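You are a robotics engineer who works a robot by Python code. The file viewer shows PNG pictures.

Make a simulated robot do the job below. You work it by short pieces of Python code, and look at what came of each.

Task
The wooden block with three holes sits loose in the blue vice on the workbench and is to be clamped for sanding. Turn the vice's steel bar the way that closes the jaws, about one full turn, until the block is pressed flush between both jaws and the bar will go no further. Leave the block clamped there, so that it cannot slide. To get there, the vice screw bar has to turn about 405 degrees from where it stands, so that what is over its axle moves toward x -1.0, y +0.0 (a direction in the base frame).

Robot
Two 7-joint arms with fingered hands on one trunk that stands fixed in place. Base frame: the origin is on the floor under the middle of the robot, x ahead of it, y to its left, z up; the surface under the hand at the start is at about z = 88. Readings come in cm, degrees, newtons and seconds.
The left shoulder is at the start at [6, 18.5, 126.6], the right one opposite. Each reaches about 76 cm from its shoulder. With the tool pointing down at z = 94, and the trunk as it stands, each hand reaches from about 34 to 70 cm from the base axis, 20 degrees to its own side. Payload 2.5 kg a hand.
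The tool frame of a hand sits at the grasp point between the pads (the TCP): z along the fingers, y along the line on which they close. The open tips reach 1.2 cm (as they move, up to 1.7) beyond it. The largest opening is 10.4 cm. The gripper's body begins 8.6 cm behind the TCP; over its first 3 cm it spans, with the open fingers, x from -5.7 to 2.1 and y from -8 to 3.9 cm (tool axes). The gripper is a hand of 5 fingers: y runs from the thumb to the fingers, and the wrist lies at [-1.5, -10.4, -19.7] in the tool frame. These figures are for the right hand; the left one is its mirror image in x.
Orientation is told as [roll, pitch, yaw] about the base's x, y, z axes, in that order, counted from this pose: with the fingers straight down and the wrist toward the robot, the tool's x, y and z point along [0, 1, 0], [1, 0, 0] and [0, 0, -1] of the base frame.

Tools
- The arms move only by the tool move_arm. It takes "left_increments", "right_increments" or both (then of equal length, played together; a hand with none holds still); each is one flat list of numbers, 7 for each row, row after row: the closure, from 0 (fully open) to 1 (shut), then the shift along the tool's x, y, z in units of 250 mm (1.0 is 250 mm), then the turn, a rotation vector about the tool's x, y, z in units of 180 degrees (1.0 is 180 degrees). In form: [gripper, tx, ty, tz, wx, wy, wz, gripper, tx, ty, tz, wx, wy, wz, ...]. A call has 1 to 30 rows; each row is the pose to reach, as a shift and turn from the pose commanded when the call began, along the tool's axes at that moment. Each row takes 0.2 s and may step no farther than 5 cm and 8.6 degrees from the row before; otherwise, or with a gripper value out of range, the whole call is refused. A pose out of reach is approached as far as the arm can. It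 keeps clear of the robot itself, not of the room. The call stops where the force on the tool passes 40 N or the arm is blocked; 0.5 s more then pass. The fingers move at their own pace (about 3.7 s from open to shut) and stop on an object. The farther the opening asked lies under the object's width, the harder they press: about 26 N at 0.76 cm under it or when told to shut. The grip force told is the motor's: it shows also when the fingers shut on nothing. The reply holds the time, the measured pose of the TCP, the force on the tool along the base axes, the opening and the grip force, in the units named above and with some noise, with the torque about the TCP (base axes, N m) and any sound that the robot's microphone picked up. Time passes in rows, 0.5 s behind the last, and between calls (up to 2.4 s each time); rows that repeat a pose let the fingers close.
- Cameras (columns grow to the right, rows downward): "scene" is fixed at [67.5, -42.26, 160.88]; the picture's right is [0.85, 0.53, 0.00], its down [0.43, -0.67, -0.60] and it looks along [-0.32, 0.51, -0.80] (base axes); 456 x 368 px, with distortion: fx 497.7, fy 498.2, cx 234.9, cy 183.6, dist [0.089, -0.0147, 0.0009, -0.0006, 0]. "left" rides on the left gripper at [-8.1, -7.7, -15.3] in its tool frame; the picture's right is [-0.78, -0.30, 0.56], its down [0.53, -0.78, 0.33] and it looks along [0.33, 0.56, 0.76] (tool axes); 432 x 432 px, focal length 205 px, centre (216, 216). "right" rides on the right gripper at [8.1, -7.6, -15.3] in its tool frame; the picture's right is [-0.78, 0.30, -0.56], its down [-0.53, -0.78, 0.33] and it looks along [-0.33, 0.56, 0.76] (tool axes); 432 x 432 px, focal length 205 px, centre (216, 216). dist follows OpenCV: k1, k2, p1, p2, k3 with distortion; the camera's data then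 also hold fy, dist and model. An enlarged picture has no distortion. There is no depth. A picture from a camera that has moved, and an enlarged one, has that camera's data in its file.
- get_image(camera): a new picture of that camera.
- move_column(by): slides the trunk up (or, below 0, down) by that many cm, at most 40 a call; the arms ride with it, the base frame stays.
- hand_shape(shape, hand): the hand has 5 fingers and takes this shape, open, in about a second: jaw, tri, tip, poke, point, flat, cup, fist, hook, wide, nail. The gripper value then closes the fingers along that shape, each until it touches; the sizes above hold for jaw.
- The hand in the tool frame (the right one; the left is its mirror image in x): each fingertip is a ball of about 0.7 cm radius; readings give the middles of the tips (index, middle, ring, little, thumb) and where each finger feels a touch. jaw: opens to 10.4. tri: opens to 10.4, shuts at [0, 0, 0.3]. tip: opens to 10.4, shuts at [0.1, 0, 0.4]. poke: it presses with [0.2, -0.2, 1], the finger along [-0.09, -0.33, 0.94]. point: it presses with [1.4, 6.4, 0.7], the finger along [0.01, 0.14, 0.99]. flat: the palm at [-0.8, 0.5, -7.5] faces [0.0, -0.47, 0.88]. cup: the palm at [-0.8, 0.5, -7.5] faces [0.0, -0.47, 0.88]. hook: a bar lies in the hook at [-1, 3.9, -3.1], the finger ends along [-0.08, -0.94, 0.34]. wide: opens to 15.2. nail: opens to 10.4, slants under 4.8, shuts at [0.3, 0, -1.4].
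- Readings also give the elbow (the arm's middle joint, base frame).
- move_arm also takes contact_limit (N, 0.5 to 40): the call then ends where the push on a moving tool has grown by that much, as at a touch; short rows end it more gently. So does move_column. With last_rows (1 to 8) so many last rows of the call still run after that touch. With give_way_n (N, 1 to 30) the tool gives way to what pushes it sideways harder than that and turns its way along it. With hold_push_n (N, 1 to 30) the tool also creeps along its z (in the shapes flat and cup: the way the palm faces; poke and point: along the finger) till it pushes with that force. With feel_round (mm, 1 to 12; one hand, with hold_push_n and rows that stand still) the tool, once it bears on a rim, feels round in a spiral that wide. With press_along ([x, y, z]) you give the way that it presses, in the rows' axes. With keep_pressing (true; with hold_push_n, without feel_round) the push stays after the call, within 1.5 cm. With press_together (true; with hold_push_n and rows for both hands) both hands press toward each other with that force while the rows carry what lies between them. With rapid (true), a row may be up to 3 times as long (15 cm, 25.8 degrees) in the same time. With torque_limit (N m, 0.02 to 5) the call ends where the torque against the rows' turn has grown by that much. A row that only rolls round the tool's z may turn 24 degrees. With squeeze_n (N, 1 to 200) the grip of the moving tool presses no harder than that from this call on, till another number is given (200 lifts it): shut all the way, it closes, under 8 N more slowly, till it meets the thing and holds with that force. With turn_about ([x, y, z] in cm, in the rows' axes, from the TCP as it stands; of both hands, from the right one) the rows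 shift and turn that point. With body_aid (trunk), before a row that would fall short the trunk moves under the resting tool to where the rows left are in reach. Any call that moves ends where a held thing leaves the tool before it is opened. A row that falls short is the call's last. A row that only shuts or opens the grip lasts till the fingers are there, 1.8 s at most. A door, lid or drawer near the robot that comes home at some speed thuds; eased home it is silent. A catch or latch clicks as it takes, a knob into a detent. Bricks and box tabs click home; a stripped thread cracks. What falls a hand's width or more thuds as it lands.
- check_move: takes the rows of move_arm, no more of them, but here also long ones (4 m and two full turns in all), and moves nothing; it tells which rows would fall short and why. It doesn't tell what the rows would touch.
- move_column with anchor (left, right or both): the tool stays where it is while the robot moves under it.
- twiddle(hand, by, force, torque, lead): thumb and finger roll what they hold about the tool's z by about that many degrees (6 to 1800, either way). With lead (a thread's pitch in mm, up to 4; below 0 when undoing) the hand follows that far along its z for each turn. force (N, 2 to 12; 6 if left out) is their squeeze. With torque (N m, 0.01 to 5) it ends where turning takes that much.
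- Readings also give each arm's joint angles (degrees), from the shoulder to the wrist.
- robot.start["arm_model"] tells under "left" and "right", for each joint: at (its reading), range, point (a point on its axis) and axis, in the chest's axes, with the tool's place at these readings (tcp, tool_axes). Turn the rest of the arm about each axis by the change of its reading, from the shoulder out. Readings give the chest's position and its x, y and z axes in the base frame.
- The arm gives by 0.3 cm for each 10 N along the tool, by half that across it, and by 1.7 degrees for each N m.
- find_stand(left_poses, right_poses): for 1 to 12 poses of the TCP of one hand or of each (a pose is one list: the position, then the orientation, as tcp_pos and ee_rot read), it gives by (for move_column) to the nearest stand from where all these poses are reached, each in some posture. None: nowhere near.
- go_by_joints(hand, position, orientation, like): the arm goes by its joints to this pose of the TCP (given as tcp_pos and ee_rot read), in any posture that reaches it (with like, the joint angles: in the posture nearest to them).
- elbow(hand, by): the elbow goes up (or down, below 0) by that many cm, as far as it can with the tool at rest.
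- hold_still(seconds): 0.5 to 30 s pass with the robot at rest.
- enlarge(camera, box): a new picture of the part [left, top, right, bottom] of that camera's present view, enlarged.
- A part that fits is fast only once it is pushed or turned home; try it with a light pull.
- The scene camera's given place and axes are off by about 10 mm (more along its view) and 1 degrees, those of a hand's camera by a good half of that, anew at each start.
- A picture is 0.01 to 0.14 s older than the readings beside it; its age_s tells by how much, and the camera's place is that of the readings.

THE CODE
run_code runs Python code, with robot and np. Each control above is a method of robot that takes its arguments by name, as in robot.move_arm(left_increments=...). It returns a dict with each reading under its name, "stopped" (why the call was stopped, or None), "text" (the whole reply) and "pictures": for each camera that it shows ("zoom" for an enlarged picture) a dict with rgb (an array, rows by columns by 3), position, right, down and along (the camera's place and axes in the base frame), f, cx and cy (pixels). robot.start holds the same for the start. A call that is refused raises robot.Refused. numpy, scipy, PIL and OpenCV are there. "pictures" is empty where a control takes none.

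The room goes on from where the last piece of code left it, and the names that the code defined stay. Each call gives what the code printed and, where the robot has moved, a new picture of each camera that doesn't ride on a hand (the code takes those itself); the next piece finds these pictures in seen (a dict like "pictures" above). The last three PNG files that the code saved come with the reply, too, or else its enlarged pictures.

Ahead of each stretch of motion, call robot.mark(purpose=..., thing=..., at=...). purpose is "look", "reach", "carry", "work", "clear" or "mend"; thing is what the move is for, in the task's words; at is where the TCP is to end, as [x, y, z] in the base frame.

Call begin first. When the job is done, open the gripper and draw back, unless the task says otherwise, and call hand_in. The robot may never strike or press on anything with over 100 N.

Request:
begin()

```text
The code runs in /workdir/runs/start0.
t: 0.0
left_tcp_pos: [52.85, 11.07, 115.6]
left_ee_rot: [0.0, 0.0, 0.0]
left_force: [0.2, -0.2, 0.8]
left_moment: [-0.01, -0.03, 0.0]
left_finger_gap: 10.36
left_grip_force: 0.0
left_shape: jaw
left_fingertips: [[-0.53, 5.81, 0.32], [1.14, 5.9, 0.46], [2.75, 6.07, 0.0], [4.33, 5.63, -1.91], [-0.02, -5.85, 0.23]]
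left_joint angles: [77.0, 31.1, -53.5, 97.5, 49.5, -98.6, 49.3]
left_elbow: [29.54, 31.08, 122.49]
right_tcp_pos: [44.75, -28.55, 116.35]
right_ee_rot: [0.1, 0.0, 0.1]
right_force: [0.0, -0.3, 1.2]
right_moment: [0.03, 0.04, -0.02]
right_finger_gap: 10.37
right_grip_force: 0.0
right_shape: jaw
right_fingertips: [[0.51, 5.73, 0.35], [-1.06, 5.87, 0.44], [-2.76, 5.9, 0.03], [-4.36, 5.74, -1.89], [-0.03, -5.95, 0.19]]
right_joint angles: [-13.4, 121.3, 16.6, 114.5, 94.7, -48.0, 41.0]
right_elbow: [11.19, -41.34, 140.37]
trunk travel left (down, up): [-66.1, 27.9]
chest position: [0.0, 0.03, 126.61]
chest axes: [[1.0, 0.0, 0.0], [0.0, 1.0, 0.0], [0.0, 0.0, 1.0]]
at 0 s; pictures: scene
```

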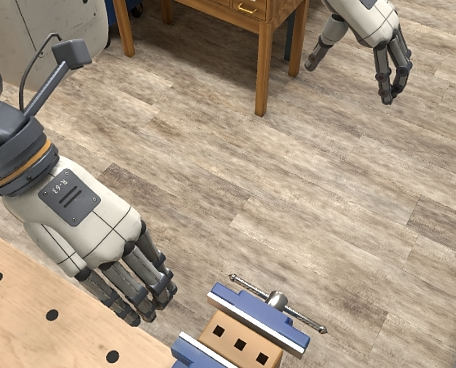

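```python
from PIL import Image
import json
def save(p,name,scale=1):
    im=Image.fromarray(np.asarray(p['rgb']).astype('uint8'))
    if scale!=1: im=im.resize((im.width*scale,im.height*scale),Image.LANCZOS)
    im.save(name)
print({k:v for k,v in robot.start.items() if k not in('pictures','text')})
P={}
for c in ['scene','left','right']:
    r=robot.get_image(camera=c)
    p=r['pictures'][c];P[c]=p
    print(c,{k:v for k,v in p.items() if k!='rgb'})
    save(p,c+'.png',2)
```

```text
{'stopped': None, 't': 0.0, 'left_tcp_pos': [52.85, 11.07, 115.6], 'left_ee_rot': [0.0, 0.0, 0.0], 'left_force': [0.2, -0.2, 0.8], 'left_moment': [-0.01, -0.03, 0.0], 'left_finger_gap': 10.36, 'left_grip_force': 0.0, 'left_shape': 'jaw', 'left_fingertips': [[-0.53, 5.81, 0.32], [1.14, 5.9, 0.46], [2.75, 6.07, 0.0], [4.33, 5.63, -1.91], [-0.02, -5.85, 0.23]], 'left_joint angles': [77.0, 31.1, -53.5, 97.5, 49.5, -98.6, 49.3], 'left_elbow': [29.54, 31.08, 122.49], 'right_tcp_pos': [44.75, -28.55, 116.35], 'right_ee_rot': [0.1, 0.0, 0.1], 'right_force': [0.0, -0.3, 1.2], 'right_moment': [0.03, 0.04, -0.02], 'right_finger_gap': 10.37, 'right_grip_force': 0.0, 'right_shape': 'jaw', 'right_fingertips': [[0.51, 5.73, 0.35], [-1.06, 5.87, 0.44], [-2.76, 5.9, 0.03], [-4.36, 5.74, -1.89], [-0.03, -5.95, 0.19]], 'right_joint angles': [-13.4, 121.3, 16.6, 114.5, 94.7, -48.0, 41.0], 'right_elbow': [11.19, -41.34, 140.37], 'trunk travel left (down, up)': [-66.1, 27.9], 'chest position': [0.0, 0.03, 126.61], 'chest axes': [[1.0, 0.0, 0.0], [0.0, 1.0, 0.0], [0.0, 0.0, 1.0]], 'arm_model': {'left': {'at': [76.99, 31.12, -53.49, 97.52, 49.51, -98.58, 49.31], 'range': [[-66.0, 170.0], [-23.0, 147.0], [-147.0, 147.0], [2.0, 144.0], [-164.0, 164.0], [-115.0, 115.0], [-172.0, 172.0]], 'point': [[6.0, 12.62, 0.0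], [6.0, 18.5, 0.0], [12.76, 22.69, -1.56], [29.6, 31.08, -4.23], [34.93, 25.68, -0.27], [42.44, 12.43, 8.7], [45.75, 12.43, 4.31]], 'axis': [[0.0, -1.0, 0.0], [0.2252, 0.0, 0.9743], [-0.8341, -0.5169, 0.1928], [0.1186, -0.5093, -0.8524], [-0.425, 0.7498, -0.5071], [-0.6055, -0.6519, -0.4565], [-0.6019, -0.0001, 0.7986]], 'slides': [False, False, False, False, False, False, False], 'tcp': [52.89, 10.93, -11.03], 'tool_axes': [[-0.0001, 1.0, 0.0001], [1.0, 0.0001, 0.0001], [0.0001, 0.0001, -1.0]]}, 'right': {'at': [-13.44, 121.3, 16.57, 114.46, 94.67, -48.03, 41.0], 'range': [[-66.0, 170.0], [-23.0, 147.0], [-147.0, 147.0], [2.0, 144.0], [-164.0, 164.0], [-115.0, 115.0], [-172.0, 172.0]], 'point': [[6.0, -12.62, 0.0], [6.0, -18.5, 0.0], [6.98, -25.42, 4.09], [11.24, -41.27, 13.67], [19.35, -38.64, 12.97], [34.38, -30.0, 9.5], [37.69, -29.99, 5.11]], 'axis': [[0.0, -1.0, 0.0], [-0.9726, 0.0, 0.2325], [0.1208, -0.8544, 0.5053], [-0.0871, 0.498, 0.8628], [0.8501, 0.4887, -0.1963], [0.5248, -0.7545, 0.3941], [0.6016, 0.0012, -0.7988]], 'slides': [False, False, False, False, False, False, False], 'tcp': [44.82, -28.47, -10.23], 'tool_axes': [[-0.001, 1.0, 0.0008], [1.0, 0.001, -0.0003], [-0.0003, 0.0008, -1.0]]}}}
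scene {'position': array([ 67.5 , -42.26, 160.88]), 'right': array([0.8451, 0.5346, 0.    ]), 'down': array([ 0.4268, -0.6747, -0.6021]), 'along': array([-0.3219,  0.5089, -0.7984]), 'f': 497.7, 'cx': 234.9, 'cy': 183.6, 'fy': 498.2, 'dist': array([ 0.089 , -0.0147,  0.0009, -0.0006,  0.    ]), 'model': 'radial', 'age_s': 0.022}
left {'position': array([ 45.31,   2.83, 130.96]), 'right': array([-0.2966, -0.7763, -0.5562]), 'down': array([-0.7763,  0.5352, -0.333 ]), 'along': array([ 0.5561,  0.333 , -0.7614]), 'f': 204.9, 'cx': 216.0, 'cy': 216.0, 'age_s': 0.044}
right {'position': array([ 37.28, -20.36, 131.65]), 'right': array([ 0.2961, -0.7769,  0.5556]), 'down': array([-0.7768, -0.5343, -0.3332]), 'along': array([ 0.5558, -0.333 , -0.7618]), 'f': 204.9, 'cx': 216.0, 'cy': 216.0, 'age_s': 0.023}
at 0 s; pictures: scene.png, left.png, right.png
```

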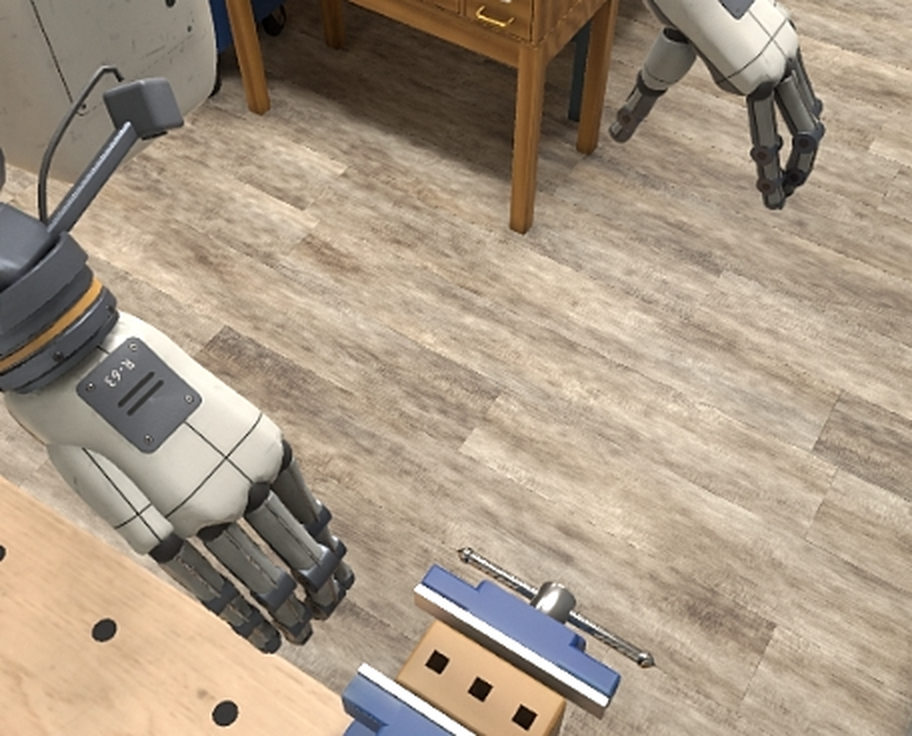

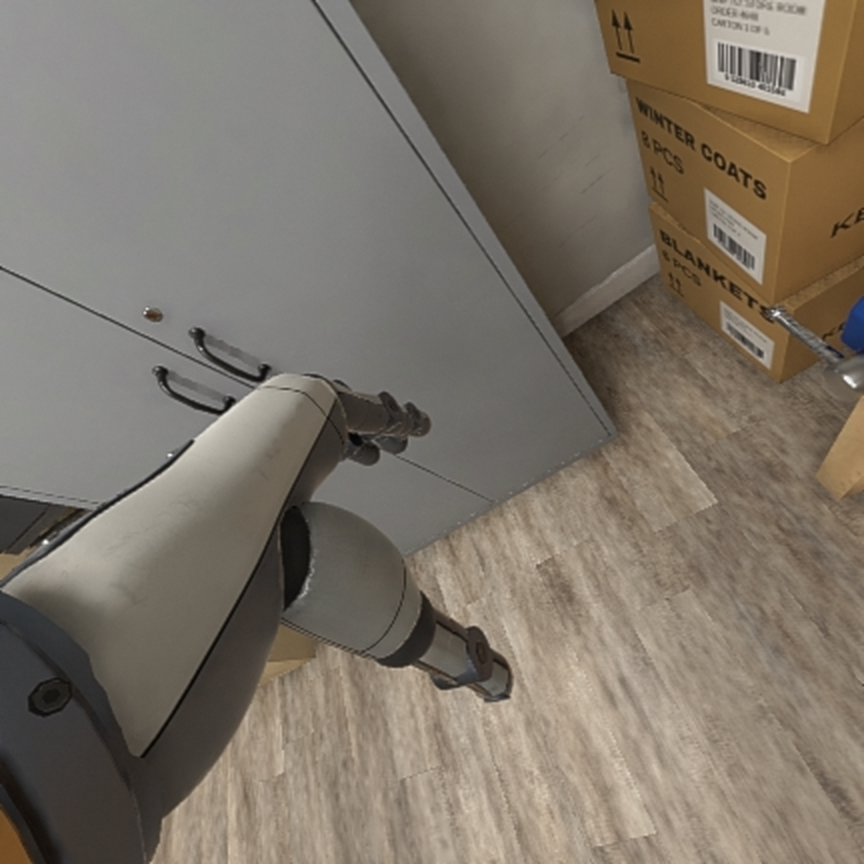

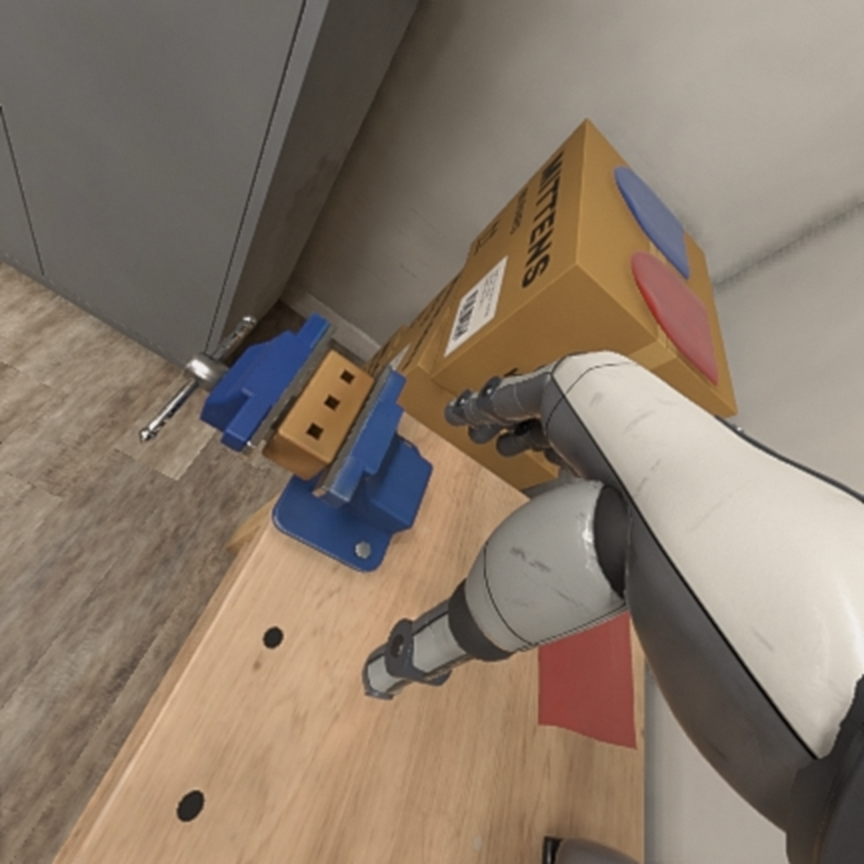

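```python
Z={}
for c,box in [('scene',[215,255,345,368]),('right',[55,140,165,250]),('left',[362,135,432,205])]:
    r=robot.enlarge(camera=c,box=box)
    p=r['pictures']['zoom'];Z[c]=p
    print(c,p['rgb'].shape,{k:v for k,v in p.items() if k!='rgb'})
    save(p,'z'+c+'.png',2)
```

```text
scene (373, 456, 3) {'position': array([ 67.5 , -42.26, 160.88]), 'right': array([0.8451, 0.5346, 0.    ]), 'down': array([ 0.4268, -0.6747, -0.6021]), 'along': array([-0.3219,  0.5089, -0.7984]), 'f': 1670.2, 'cx': 77.5, 'cy': -238.0, 'age_s': 0.022}
right (432, 432, 3) {'position': array([ 37.28, -20.36, 131.65]), 'right': array([ 0.2961, -0.7769,  0.5556]), 'down': array([-0.7768, -0.5343, -0.3332]), 'along': array([ 0.5558, -0.333 , -0.7618]), 'f': 804.9, 'cx': 632.3, 'cy': 298.5, 'age_s': 0.023}
left (432, 432, 3) {'position': array([ 45.31,   2.83, 130.96]), 'right': array([-0.2966, -0.7763, -0.5562]), 'down': array([-0.7763,  0.5352, -0.333 ]), 'along': array([ 0.5561,  0.333 , -0.7614]), 'f': 1264.8, 'cx': -901.0, 'cy': 499.9, 'age_s': 0.044}
at 0 s; pictures: zscene.png, zright.png, zleft.png
```

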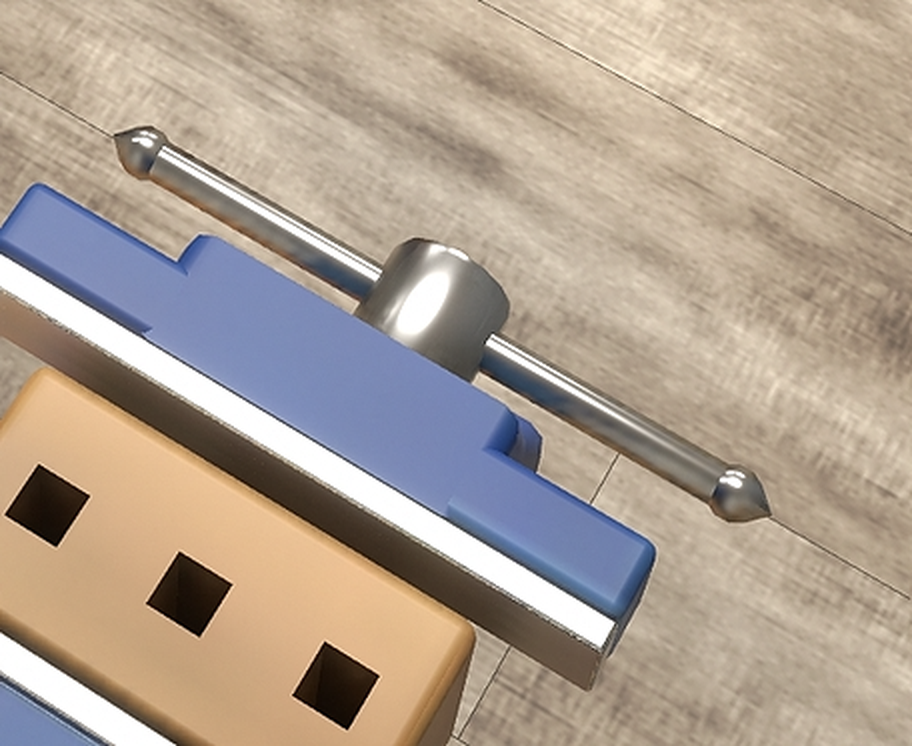

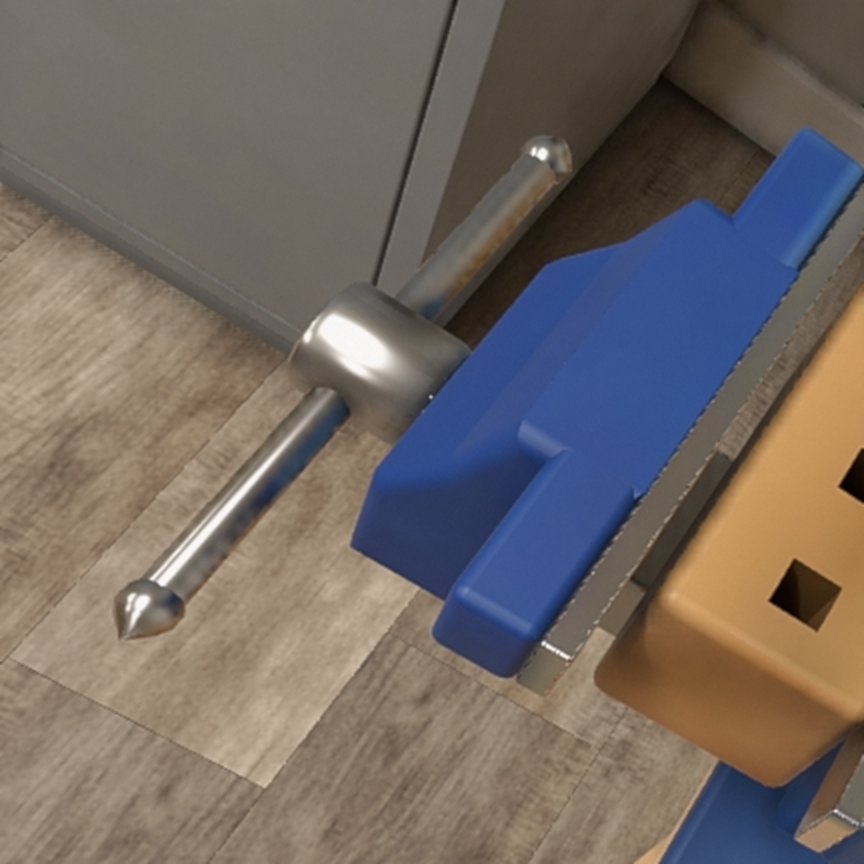

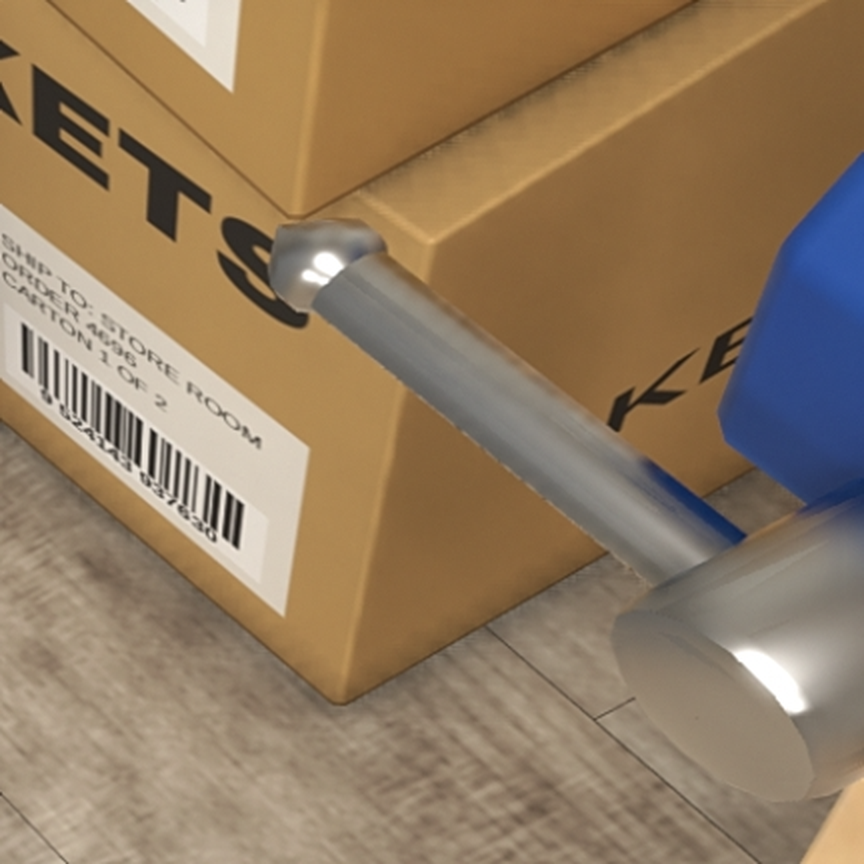

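```python
def ray(p,u,v):
    d=np.array(p['along'])+np.array(p['right'])*(u-p['cx'])/p['f']+np.array(p['down'])*(v-p['cy'])/p['f']
    return np.array(p['position'],float),d/np.linalg.norm(d)
def tri(rs):
    A=np.zeros((3,3));b=np.zeros(3)
    for o,d in rs:
        M=np.eye(3)-np.outer(d,d);A+=M;b+=M@o
    x=np.linalg.solve(A,b)
    return x,[round(float(np.linalg.norm(np.cross(x-o,d))),2) for o,d in rs]
def zr(c,u,v): return ray(Z[c],u/2,v/2)
def proj(p,X):
    d=np.array(X)-p['position'];z=d@p['along']
    return np.array([p['cx']+p['f']*(d@p['right'])/z,p['cy']+p['f']*(d@p['down'])/z])
np.set_printoptions(precision=2,suppress=True)
print('near knob',tri([zr('scene',143,153),zr('right',149,607)]))
print('near tip',tri([zr('scene',113,136),zr('right',120,640)]))
print('far knob',tri([zr('scene',738,493),zr('right',546,160)]),tri([zr('scene',738,493),zr('right',546,160),zr('left',328,266)]),tri([zr('right',546,160),zr('left',328,266)]))
print('hub entry near',tri([zr('scene',370,284),zr('right',331,402)]))
print('hub ctr',tri([zr('scene',432,319),zr('right',376,352)]))
print('hole1',tri([zr('scene',48,505),zr('right',805,595)]))
print('jaw corner far',tri([zr('scene',648,540),zr('right',806,132)]))
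print('jaw corner near',tri([zr('scene',38,188),zr('right',460,592)]))
print('step near',tri([zr('scene',203,238),zr('right',524,428)]))
print('step far',tri([zr('scene',507,410),zr('right',701,203)]))
```

```text
near knob (array([ 49.11, -13.52,  92.18]), [0.11, 0.11])
near tip (array([ 48.26, -13.48,  92.04]), [0.1, 0.1])
far knob (array([ 63.99, -13.75,  92.87]), [0.1, 0.1]) (array([ 63.91, -13.57,  92.33]), [0.06, 0.42, 0.44]) (array([ 63.77, -13.52,  92.56]), [0.42, 0.42])
hub entry near (array([ 55.1 , -13.67,  92.61]), [0.14, 0.14])
hub ctr (array([ 56.68, -13.74,  92.83]), [0.14, 0.14])
hole1 (array([ 53.52, -24.06, 100.12]), [0.1, 0.1])
jaw corner far (array([ 63.38, -18.78, 100.73]), [0.03, 0.03])
jaw corner near (array([ 49.8 , -18.62,  99.94]), [0.0, 0.0])
step near (array([ 53.24, -17.85, 100.29]), [0.07, 0.07])
step far (array([ 60.  , -17.93, 100.67]), [0.05, 0.05])
at 0 s; pictures: none, as the robot has not moved
```

```python
from scipy.spatial.transform import Rotation as Rot
from scipy.optimize import least_squares
R0=np.array([[0,1,0],[1,0,0],[0,0,-1.]]).T
def Rof(rpy): return Rot.from_euler('xyz',rpy,degrees=True).as_matrix()@R0
def rpyof(R): return Rot.from_matrix(R@R0.T).as_euler('xyz',degrees=True)
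AM=robot.start['arm_model']
def fk(h,q):
    m=AM[h];R=np.eye(3);t=np.zeros(3);pts=[]
    for i in range(7):
        p=np.array(m['point'][i]);a=np.array(m['axis'][i])
        pts.append(R@p+t)
        Ri=Rot.from_rotvec(a/np.linalg.norm(a)*np.radians(q[i]-m['at'][i])).as_matrix()
        t=R@(p-Ri@p)+t;R=R@Ri
    return R@np.array(m['tcp'])+t,R@np.array(m['tool_axes']).T,pts
def handR(alpha,beta):
    # tool dir (0,sin a,cos a) along -y ; back of the finger faces (cos b,0,-sin b)
    a,b=np.radians([alpha,beta]);A=np.array([0,-1.,0]);B=np.array([np.cos(b),0,-np.sin(b)])
    y=np.sin(a)*A+np.cos(a)*B;z=np.cos(a)*A-np.sin(a)*B
    return np.array([np.cross(y,z),y,z]).T
C=np.array([56.5,-13.6,92.5]);tipT=np.array([-1.4,6.3,0.0])
for al in (10,20,25):
  for be in (0,20,45):
    R=handR(al,be);poses=[]
    for ph in range(0,360,45):
        tip=C+5.5*np.array([np.cos(np.radians(ph)),0,np.sin(np.radians(ph))])+[0,-1.8,0]
        poses.append([float(x) for x in list(tip-R@tipT)+list(rpyof(R))])
    r=robot.find_stand(left_poses=poses)
    print(al,be,rpyof(R),r['text'][:200])
Z2={}
for c,box in [('scene',[160,268,320,368]),('right',[100,145,220,265]),('scene',[290,20,430,120])]:
    r=robot.enlarge(camera=c,box=box)
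    p=r['pictures']['zoom'];k=c+str(box[0]);Z2[k]=p
    save(p,'z'+k+'.png',2)
```

```text
10 0 [-90.   0. -10.] by: -40.0
10 20 [-93.62  19.68 -10.63] by: -30.0
10 45 [-99.85  44.14 -14.  ] by: -30.0
20 0 [-90.   0. -20.] by: -40.0
20 20 [-97.1   18.75 -21.17] by: -30.0
20 45 [-108.88   41.64  -27.24] by: -30.0
25 0 [-90.   0. -25.] by: -40.0
25 20 [-98.74  18.06 -26.39] by: -30.0
25 45 [-112.91   39.86  -33.4 ] by: -30.0
at 0 s; pictures: scene, zscene160.png, zright100.png, zscene290.png
```

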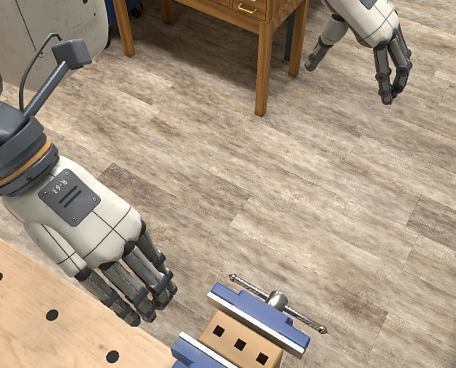

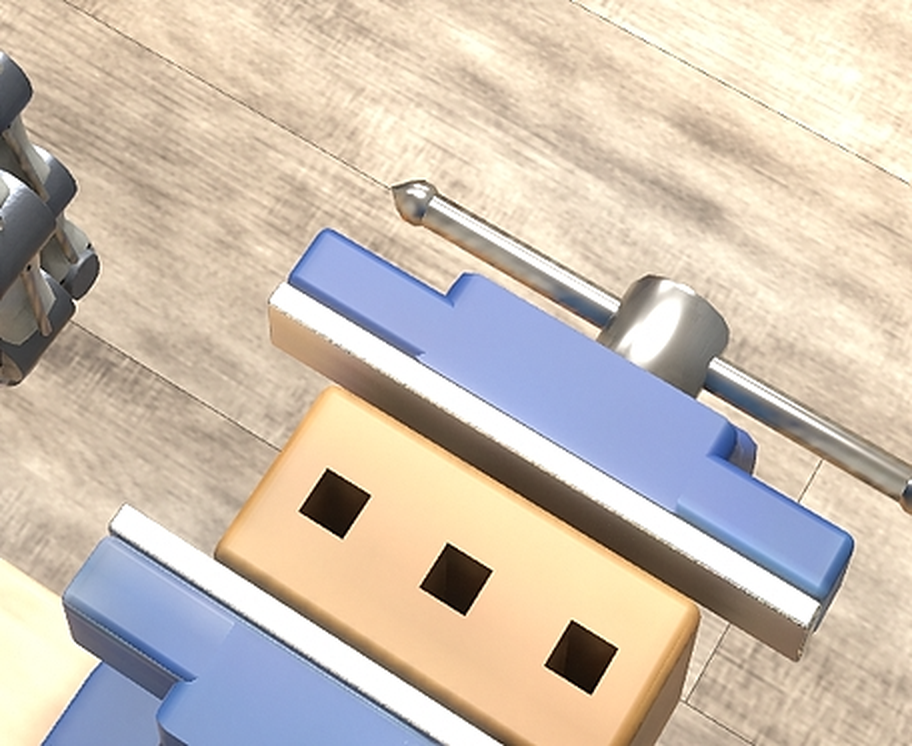

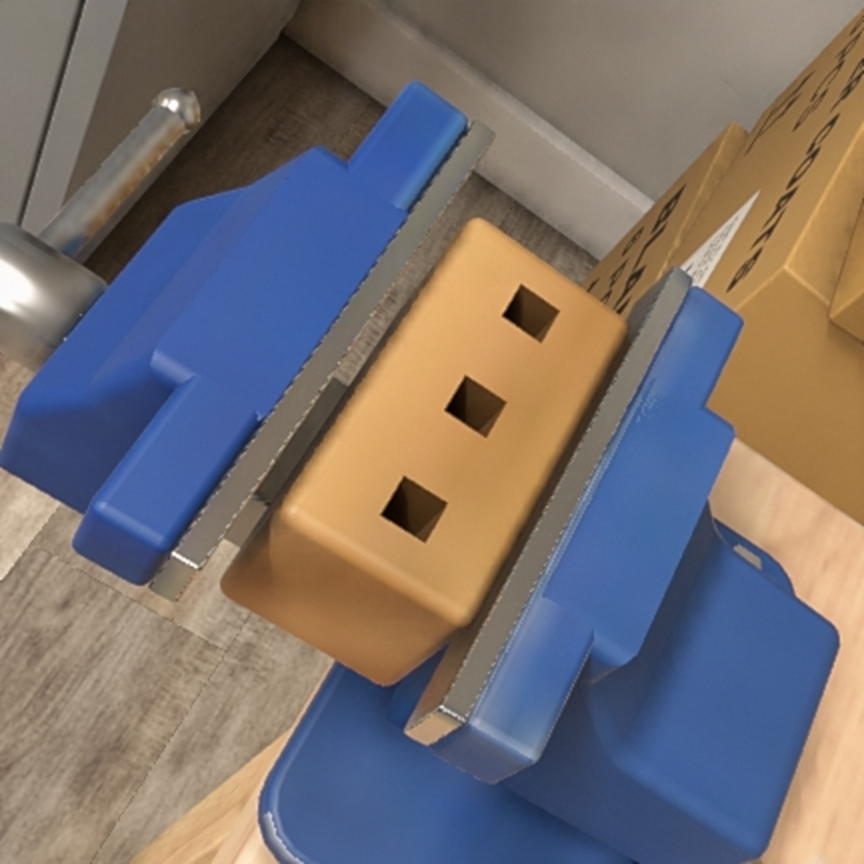

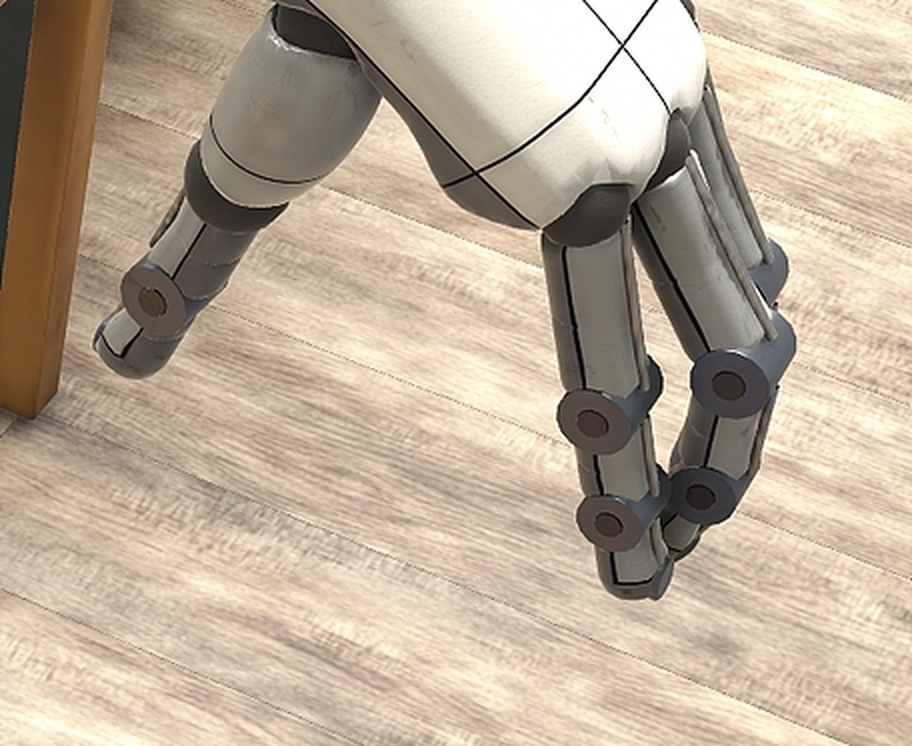

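```python
ZZ={'s':Z['scene'],'r':Z['right'],'l':Z['left'],'s2':Z2['scene160'],'r2':Z2['right100'],'s3':Z2['scene290'],'l0':P['left'],'r0':P['right'],'s0':P['scene']}
def adj(p,d):
    q=dict(p);Rr=Rot.from_rotvec(np.radians(d[3:6])).as_matrix()
    q['position']=p['position']+d[:3]
    for k in('right','down','along'):q[k]=Rr@p[k]
    return q
names=['cx','cy','cz','yaw','phi','L','Lt','W','yj','zt','yf','hx','hy','hz','hd','zb']
x0=np.array([56.5,-13.6,92.5,0,0,7.45,8.3,7,-7.2,7.8,-13.3,0,-10.5,7.8,3,5.5])
def model(x):
    g=dict(zip(names,x));c=x[:3];Rz=Rot.from_euler('z',g['yaw'],degrees=True).as_matrix()
    T=lambda *v:c+Rz@np.array(v)
    e=np.array([np.cos(np.radians(g['phi'])),0,np.sin(np.radians(g['phi']))])
    O=[]
    O+=[(T(*(-g['L']*e)),[('s',143,153),('r',149,607)])]
    O+=[(T(*(g['L']*e)),[('s',738,493),('r',546,160),('l',328,266)])]
    O+=[(T(*(-g['Lt']*e)),[('s',113,136),('r',120,640)])]
    O+=[(T(*(g['Lt']*e)),[('s',771,515)])]
    O+=[(T(-g['W'],g['yj'],g['zt']),[('s2',269,303),('r2',197,567)])]
    O+=[(T(g['W'],g['yj'],g['zt']),[('s2',810,628),('r2',495,134)])]
    O+=[(T(-g['W'],g['yj'],g['zb']),[('s2',271,338),('r2',176,601)])]
    O+=[(T(g['W'],g['yj'],g['zb']),[('s2',797,661)])]
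    O+=[(T(-g['W'],g['yf'],g['zt']),[('s2',125,504),('r2',440,708)])]
    O+=[(T(g['W'],g['yf'],g['zt']),[('r2',672,266)])]
    for k,a,b in[(-1,(336,503),(414,510)),(0,(457,579),(475,406)),(1,(581,657),(531,313))]:
        O+=[(T(g['hx']+k*g['hd'],g['hy'],g['hz']),[('s2',*a),('r2',*b)])]
    return O
S=robot.start
Lt=np.array(S['left_tcp_pos'])+np.array(S['left_fingertips'])@R0.T
def res(v):
    x=v[:len(x0)];D={k:v[len(x0)+6*i:len(x0)+6*i+6] for i,k in enumerate('srl')}
    out=[]
    for X,obs in model(x):
        for k,u,w in obs: out+=list((proj(adj(ZZ[k],D[k[0]]),X)*2-[u,w])/(2.5 if k!='l' else 5))
    for X,(u,w) in[(Lt[0],(630,570)),(Lt[4],(133,347))]:
        out+=list((proj(adj(ZZ['s3'],D['s']),X)*2-[u,w])/10)
    for k,s in zip('srl',(.7,.4,.4)): out+=list(D[k]/s)
    return np.array(out)
sol=least_squares(res,np.r_[x0,np.zeros(18)])
sd=np.sqrt(np.diag(np.linalg.inv(sol.jac.T@sol.jac)))
for n,a,b in zip(names,sol.x,sd):print(n,round(a,2),round(b,2))
D={k:sol.x[len(x0)+6*i:len(x0)+6*i+6] for i,k in enumerate('srl')};print(D,sol.cost);print(sol.fun)
def ar(k,u,v):return ray(adj(ZZ[k],D[k[0]]),u/2,v/2)
print('body far front corner',tri([ar('s',540,430),ar('r',546,266)]))
def onplane(r,i,val):
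    o,d=r;return o+d*(val-o[i])/d[i]
for uv in[(380,465),(352,545)]:print(onplane(ar('r',*uv),0,sol.x[0]-3.6))
for uv in[(546,266)]:print(onplane(ar('r',*uv),0,sol.x[0]+3.6))
for uv in[(332,386),(215,552),(698,606)]:print('block',onplane(ar('s2',*uv),2,sol.x[2]+sol.x[13]-.1))
print('hub face',onplane(ar('l',712,706),0,sol.x[0]),onplane(ar('l',712,706),2,sol.x[2]))
```

```text
cx 56.73 0.19
cy -13.19 0.26
cz 92.75 0.59
yaw -0.32 0.31
phi 0.13 0.5
L 7.49 0.09
Lt 8.33 0.1
W 7.04 0.08
yj -7.32 0.11
zt 7.86 0.19
yf -13.01 0.17
hx 0.01 0.03
hy -10.43 0.14
hz 7.64 0.2
hd 3.18 0.05
zb 5.71 0.17
{'s': array([-0.48, -0.42,  1.28,  0.33, -0.45, -0.56]), 'r': array([ 0.33,  0.37, -0.49,  0.09, -0.13,  0.09]), 'l': array([ 0.5 ,  0.07,  0.21, -0.01, -0.41,  0.17])} 9.54742513122549
[ 0.48  0.1  -0.07  0.34 -0.33  0.49 -0.08 -0.03 -0.14 -0.18  0.14 -0.19
  0.33 -0.22  0.59 -0.19 -0.45 -0.47  0.39  0.84 -0.32 -0.37 -0.24  0.31
  0.01  0.91 -0.26 -0.54  0.36 -0.64 -0.39  0.14 -0.6  -0.35  0.61 -0.08
 -0.49  0.16 -0.02 -0.59 -0.27 -0.    0.04  0.02  0.33  0.02 -0.25  0.17
  0.56 -0.26  0.41  0.27 -0.69 -0.6   1.83  0.48 -0.64 -0.8   0.82  0.92
 -1.22  0.23 -0.32  0.21  1.26  0.19  0.53 -0.02 -1.01  0.41]
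body far front corner (array([ 60.19, -15.11,  94.93]), [0.02, 0.02])
[ 53.13 -15.25  96.02]
[ 53.13 -15.24  91.34]
[ 60.33 -15.1   94.67]
block [ 51.94 -21.3  100.29]
block [ 51.85 -25.89 100.29]
block [ 61.45 -21.31 100.29]
hub face [ 56.73 -12.18  92.76] [ 56.74 -12.18  92.75]
at 0 s; pictures: none, as the robot has not moved
```

```python
C=sol.x[:3].copy()
robot.mark(purpose='reach',thing="vice's steel bar",at=[57.5,-12.0,92.5])
r=robot.hand_shape(shape='point',hand='left');print(r['text'])
last=r
p=robot.enlarge(camera='scene',box=[300,10,440,120])['pictures']['zoom'];save(p,'a.png',2);ZZ['s4']=p
p=robot.enlarge(camera='left',box=[110,150,290,330])['pictures']['zoom'];save(p,'b.png',2);ZZ['l4']=p
```

```text
t: 1.6
left_tcp_pos: [52.84, 11.07, 115.6]
left_ee_rot: [0.0, 0.0, 0.0]
left_force: [0.1, 0.4, -0.5]
left_moment: [-0.01, 0.05, 0.02]
left_finger_gap: 0.01
left_grip_force: 0.0
left_shape: point
left_fingertips: [[-1.43, 6.26, 0.17], [1.06, -0.71, -5.51], [2.51, -1.0, -5.87], [3.77, -1.1, -6.03], [-1.74, 3.28, -2.69]]
left_joint angles: [77.0, 31.1, -53.5, 97.5, 49.5, -98.6, 49.3]
left_elbow: [29.54, 31.08, 122.49]
right_tcp_pos: [44.74, -28.55, 116.35]
right_ee_rot: [0.1, 0.0, 0.1]
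right_force: [0.2, -0.8, 1.3]
right_moment: [0.0, -0.03, -0.02]
right_finger_gap: 10.37
right_grip_force: 0.1
right_shape: jaw
right_fingertips: [[0.51, 5.73, 0.35], [-1.06, 5.87, 0.44], [-2.76, 5.9, 0.03], [-4.36, 5.74, -1.89], [-0.03, -5.95, 0.19]]
right_joint angles: [-13.4, 121.3, 16.6, 114.5, 94.7, -48.0, 41.0]
right_elbow: [11.19, -41.34, 140.37]
trunk travel left (down, up): [-66.1, 27.9]
chest position: [0.0, 0.03, 126.61]
chest axes: [[1.0, 0.0, 0.0], [0.0, 1.0, 0.0], [0.0, 0.0, 1.0]]
at 2 s; pictures: scene, a.png, b.png
```

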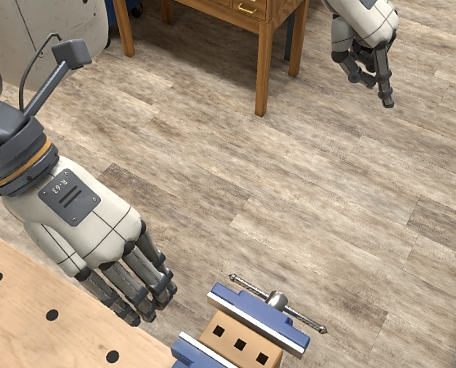

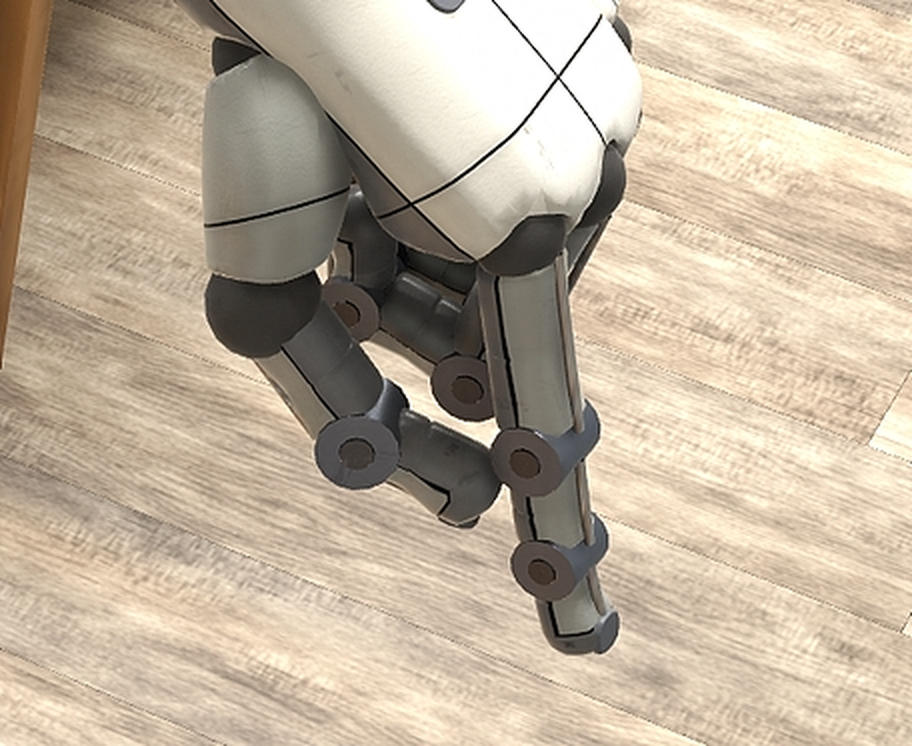

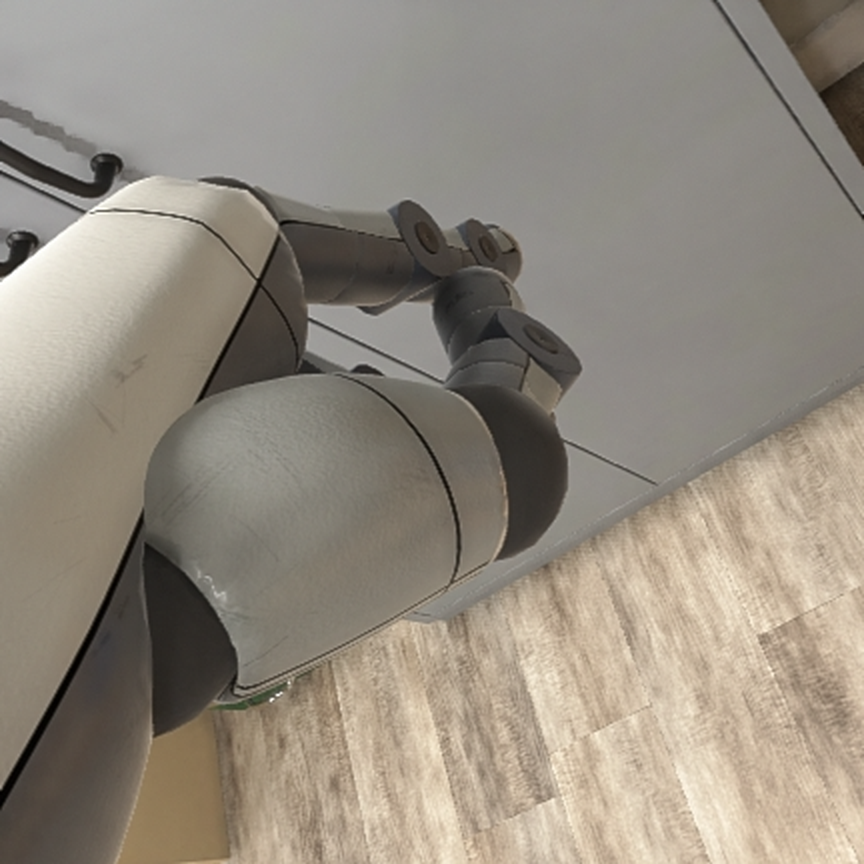

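```python
tipT=np.array([-1.43,6.28,0.1]);wT=np.array([1.5,-10.45,-19.73])
def handR(alpha,beta,gamma=0):
    a,b=np.radians([alpha,beta]);A=np.array([0,-1.,0]);B=np.array([np.cos(b),0,-np.sin(b)])
    y=np.sin(a)*A+np.cos(a)*B;z=np.cos(a)*A-np.sin(a)*B
    R=np.array([np.cross(y,z),y,z]).T
    return Rot.from_rotvec(B*np.radians(gamma)).as_matrix()@R
m=AM['left'];pt=np.array(m['point'])
print('links',np.linalg.norm(pt[3]-pt[1]),np.linalg.norm(pt[5]-pt[3]))
for q4 in(2,10,20,30,40,50):
    q=list(m['at']);q[3]=q4;_,_,ps=fk('left',q);print(q4,np.linalg.norm(ps[5]-ps[1]).round(1),end='; ')
print()
def circ(ph,rad=6.0,ins=1.0): return C+rad*np.array([np.cos(np.radians(ph)),0,np.sin(np.radians(ph))])+[0,-ins,0]
for al,be,ga in[(15,20,0),(15,35,0),(15,45,0),(12,35,8),(15,35,8),(15,20,8),(12,45,8)]:
    R=handR(al,be,ga)
    W=np.array([circ(ph,6,1.5)+R@(wT-tipT) for ph in range(0,360,15)])
    poses=[[float(x) for x in list(circ(ph,6,1.5)-R@tipT)+list(rpyof(R))] for ph in range(0,360,30)]
    print(al,be,ga,W.mean(0),[(dz,np.linalg.norm(W-[6,18.5,126.6+dz],axis=1).max().round(1).item()) for dz in(-15,-20,-25,-30)],robot.find_stand(left_poses=poses)['text'],robot.find_stand(left_poses=poses,right_poses=[[44.74,-28.55,116.35,0,0,0]])['text'])
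# bench outline from the right camera
for uv in[(275,510),(65,860),(645,860),(400,415),(560,850)]:print(onplane(ar('r0',*uv),2,88))
print(onplane(ar('s0',0,475),2,88),onplane(ar('s0',335,695),2,88))
for d in(15,20,25,30):
    print(d,robot.check_move(right_increments=[0,0,0,-d/25,0,0,0])['text'])
```

```text
links 27.075991209926187 26.07437439326205
2 53.1; 10 53.1; 20 52.9; 30 52.2; 40 51.2; 50 49.7; 
15 20 0 [45.37  8.79 93.77] [(-15, 50.1), (-20, 48.4), (-25, 47.1), (-30, 46.5)] by: -30.0 by: -20.0
15 35 0 [46.02  8.79 96.68] [(-15, 49.6), (-20, 48.2), (-25, 47.3), (-30, 47.0)] by: -30.0 by: -20.0
15 45 0 [46.87  8.79 98.48] [(-15, 49.9), (-20, 48.6), (-25, 48.0), (-30, 47.9)] by: -30.0 by: -20.0
12 35 8 [ 46.87   8.37 100.  ] [(-15, 49.5), (-20, 48.4), (-25, 48.0), (-30, 48.1)] by: -30.0 by: -20.0
15 35 8 [47.91  8.97 99.38] [(-15, 50.6), (-20, 49.4), (-25, 48.9), (-30, 48.9)] by: -30.0 by: -20.0
15 20 8 [46.5   8.97 96.87] [(-15, 50.0), (-20, 48.6), (-25, 47.7), (-30, 47.5)] by: -30.0 by: -20.0
12 45 8 [ 48.28   8.37 101.61] [(-15, 50.5), (-20, 49.6), (-25, 49.3), (-30, 49.6)] by: -20.0 by: -20.0
[ 49.96 -25.6   88.  ]
[ 23.74 -25.18  88.  ]
[ 32.48 -87.81  88.  ]
[ 68.57 -33.53  88.  ]
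[ 31.1  -71.93  88.  ]
[ 10.1 -26.   88. ] [ 45.77 -26.11  88.  ]
15 every row is in reach
right fingertips at the last pose, as now bent (base frame): [[50.6, -27.9, 131.1], [50.7, -29.6, 131.0], [50.7, -31.3, 131.4], [50.5, -32.8, 133.3], [38.9, -28.5, 131.2]]
20 every row is in reach
right fingertips at the last pose, as now bent (base frame): [[50.6, -27.9, 136.1], [50.7, -29.6, 136.0], [50.7, -31.3, 136.4], [50.5, -32.8, 138.3], [38.9, -28.5, 136.2]]
25 every row is in reach
right fingertips at the last pose, as now bent (base frame): [[50.6, -27.9, 141.1], [50.7, -29.6, 141.0], [50.7, -31.3, 141.4], [50.5, -32.8, 143.3], [38.9, -28.5, 141.2]]
30 every row is in reach
right fingertips at the last pose, as now bent (base frame): [[50.6, -27.9, 146.1], [50.7, -29.6, 146.0], [50.7, -31.3, 146.4], [50.5, -32.8, 148.3], [38.9, -28.5, 146.2]]
at 2 s; pictures: scene
```

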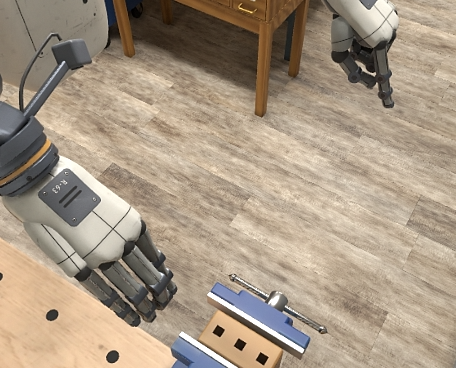

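```python
from scipy.spatial.transform import Slerp
RH=handR(15,35,0)
pre=circ(-24,6.0,-3.5)
robot.mark(purpose='reach',thing="vice's steel bar",at=[float(v) for v in pre-RH@tipT])
last=robot.move_column(by=-20,anchor='right');print(last['text'])
cur=[np.array(last['left_tcp_pos']),Rof(last['left_ee_rot'])]
def rows(poses,g=0,base=None):
    p0,Rc=base or cur;out=[]
    for p,R in poses:
        out+=[g]+list(Rc.T@(p-p0)/25)+list(Rot.from_matrix(Rc.T@R).as_rotvec()/np.pi)
    return [float(v) for v in out]
def ease(n,k=3):
    w=np.array([min(1,(i+1)/(k+1),(n-i)/(k+1)) for i in range(n)]);return np.cumsum(w)/w.sum()
sl=Slerp([0,1],Rot.from_matrix([cur[1],RH]))
t0=cur[0]+cur[1]@tipT
print(np.degrees(Rot.from_matrix(cur[1].T@RH).magnitude()))
appr=[]
for s in ease(17):
    s=min(s,1);R=sl(s).as_matrix();t=t0+(pre-t0)*s
    appr.append((t-R@tipT,R));print(t,t+R@(wT-tipT))
print(robot.check_move(left_increments=rows(appr))['text'])
print(robot.check_move(left_increments=rows(appr[1::3]+[(circ(ph,6,1+max(ph,0)/400)-RH@tipT,RH) for ph in range(-24,430,20)]))['text'])
```

```text
t: 2.7
left_tcp_pos: [52.92, 11.0, 113.33]
left_ee_rot: [0.0, 0.0, 0.0]
left_force: [-0.5, 0.4, 0.4]
left_moment: [0.02, 0.06, 0.0]
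left_finger_gap: 0.01
left_grip_force: 0.1
left_shape: point
left_fingertips: [[-1.3, 6.01, 0.18], [0.99, -0.64, -5.79], [2.49, -0.88, -6.27], [3.68, -1.01, -6.73], [-1.85, 3.03, -2.75]]
left_joint angles: [77.1, 31.1, -53.5, 97.5, 49.6, -98.6, 49.3]
left_elbow: [29.54, 31.06, 120.2]
right_tcp_pos: [44.73, -28.4, 116.61]
right_ee_rot: [0.1, 0.0, 0.0]
right_force: [-0.6, 0.2, -0.4]
right_moment: [-0.01, 0.02, -0.02]
right_finger_gap: 10.37
right_grip_force: 0.1
right_shape: jaw
right_fingertips: [[0.51, 5.73, 0.35], [-1.06, 5.87, 0.44], [-2.76, 5.9, 0.03], [-4.36, 5.74, -1.89], [-0.03, -5.95, 0.19]]
right_joint angles: [-11.6, 122.1, 18.6, 112.3, 99.1, -51.2, 37.8]
right_elbow: [11.14, -41.27, 138.6]
right hand out of reach, approached as far as the arm can: row 1
trunk travel left (down, up): [-63.8, 30.2]
chest position: [0.05, 0.06, 124.37]
chest axes: [[1.0, 0.0, 0.0], [0.0, 1.0, 0.0], [0.0, 0.0, 1.0]]
100.28858513676252
[ 59.25   9.23 112.82] [ 42.75  12.64 132.76]
[ 59.36   8.54 112.  ] [ 43.31  12.92 132.12]
[ 59.52   7.51 110.77] [ 44.13  13.37 131.03]
[ 59.74   6.13 109.14] [ 45.19  13.99 129.34]
[ 59.95   4.75 107.5 ] [ 46.21  14.61 127.39]
[ 60.17   3.38 105.86] [ 47.16  15.19 125.17]
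[ 60.38   2.   104.23] [ 48.04  15.71 122.71]
[ 60.6    0.63 102.59] [ 48.84  16.13 120.  ]
[ 60.82  -0.75 100.95] [ 49.54  16.43 117.07]
[61.03 -2.13 99.32] [ 50.15  16.57 113.93]
[61.25 -3.5  97.68] [ 50.65  16.55 110.62]
[61.46 -4.88 96.04] [ 51.04  16.33 107.15]
[61.68 -6.25 94.4 ] [ 51.31  15.89 103.56]
[61.89 -7.63 92.77] [51.47 15.23 99.87]
[62.05 -8.66 91.54] [51.52 14.58 97.07]
[62.16 -9.35 90.72] [51.51 14.07 95.18]
[62.22 -9.69 90.31] [51.5  13.79 94.24]
left hand would fall short: row 16, 17 (row 16: the arm is stretched; short by 1.0 cm and 4.0 degrees; the last pose is in reach with the trunk moved by -15.0 cm; with body_aid the robot looks for a place from which the rows are in reach)
left fingertips at the last pose, as now bent (base frame): [[61.9, -9.8, 90.3], [56.5, -2.3, 91.3], [55.6, -1.8, 90.1], [54.9, -1.3, 89.1], [60.5, -6.2, 91.9]]
left hand would fall short: row 6, 7, 8, 22, 23, 24, 25, 26, 27 (row 6: the arm is stretched; short by 1.5 cm and 5.0 degrees; another posture of the arm reaches the last pose; with body_aid the robot looks for a place from which the rows are in reach)
left fingertips at the last pose, as now bent (base frame): [[59.7, -15.3, 97.8], [54.4, -7.8, 98.7], [53.5, -7.4, 97.5], [52.8, -6.8, 96.5], [58.4, -11.8, 99.3]]
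at 3 s; pictures: scene
```

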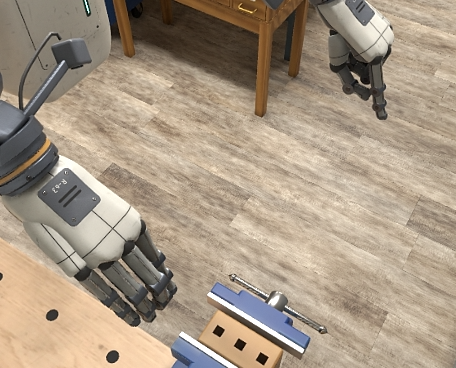

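```python
DZ=17.7
cur=[np.array(last['left_tcp_pos']),Rof(last['left_ee_rot'])]
tipT=np.array([-1.33,6.08,0.17])
t0=cur[0]+cur[1]@tipT
appr=[];rr=[]
for s in ease(16):
    s=min(s,1);R=sl(s).as_matrix();t=t0+(pre+[0,0,DZ]-t0)*s
    appr.append((t-R@tipT,R));rr+=[0,0,0,float(-15*s/25),0,0,0]
print(robot.check_move(left_increments=rows(appr),right_increments=rr)['text'])
print(robot.check_move(left_increments=rows(appr[::3]+[(circ(ph,6,1+max(ph,0)/400)+[0,0,DZ]-RH@tipT,RH) for ph in range(-24,430,20)]))['text'])
```

```text
every row is in reach
left fingertips at the last pose, as now bent (base frame): [[62.1, -9.8, 108.0], [56.8, -2.2, 108.9], [55.8, -1.8, 107.8], [55.2, -1.3, 106.8], [60.7, -6.2, 109.6]]
right fingertips at the last pose, as now bent (base frame): [[50.6, -27.9, 131.1], [50.7, -29.6, 131.0], [50.7, -31.3, 131.4], [50.5, -32.8, 133.3], [38.9, -28.5, 131.2]]
every row is in reach
left fingertips at the last pose, as now bent (base frame): [[60.0, -15.3, 115.4], [54.6, -7.8, 116.4], [53.7, -7.3, 115.2], [53.0, -6.8, 114.2], [58.6, -11.8, 117.0]]
at 3 s; pictures: scene
```

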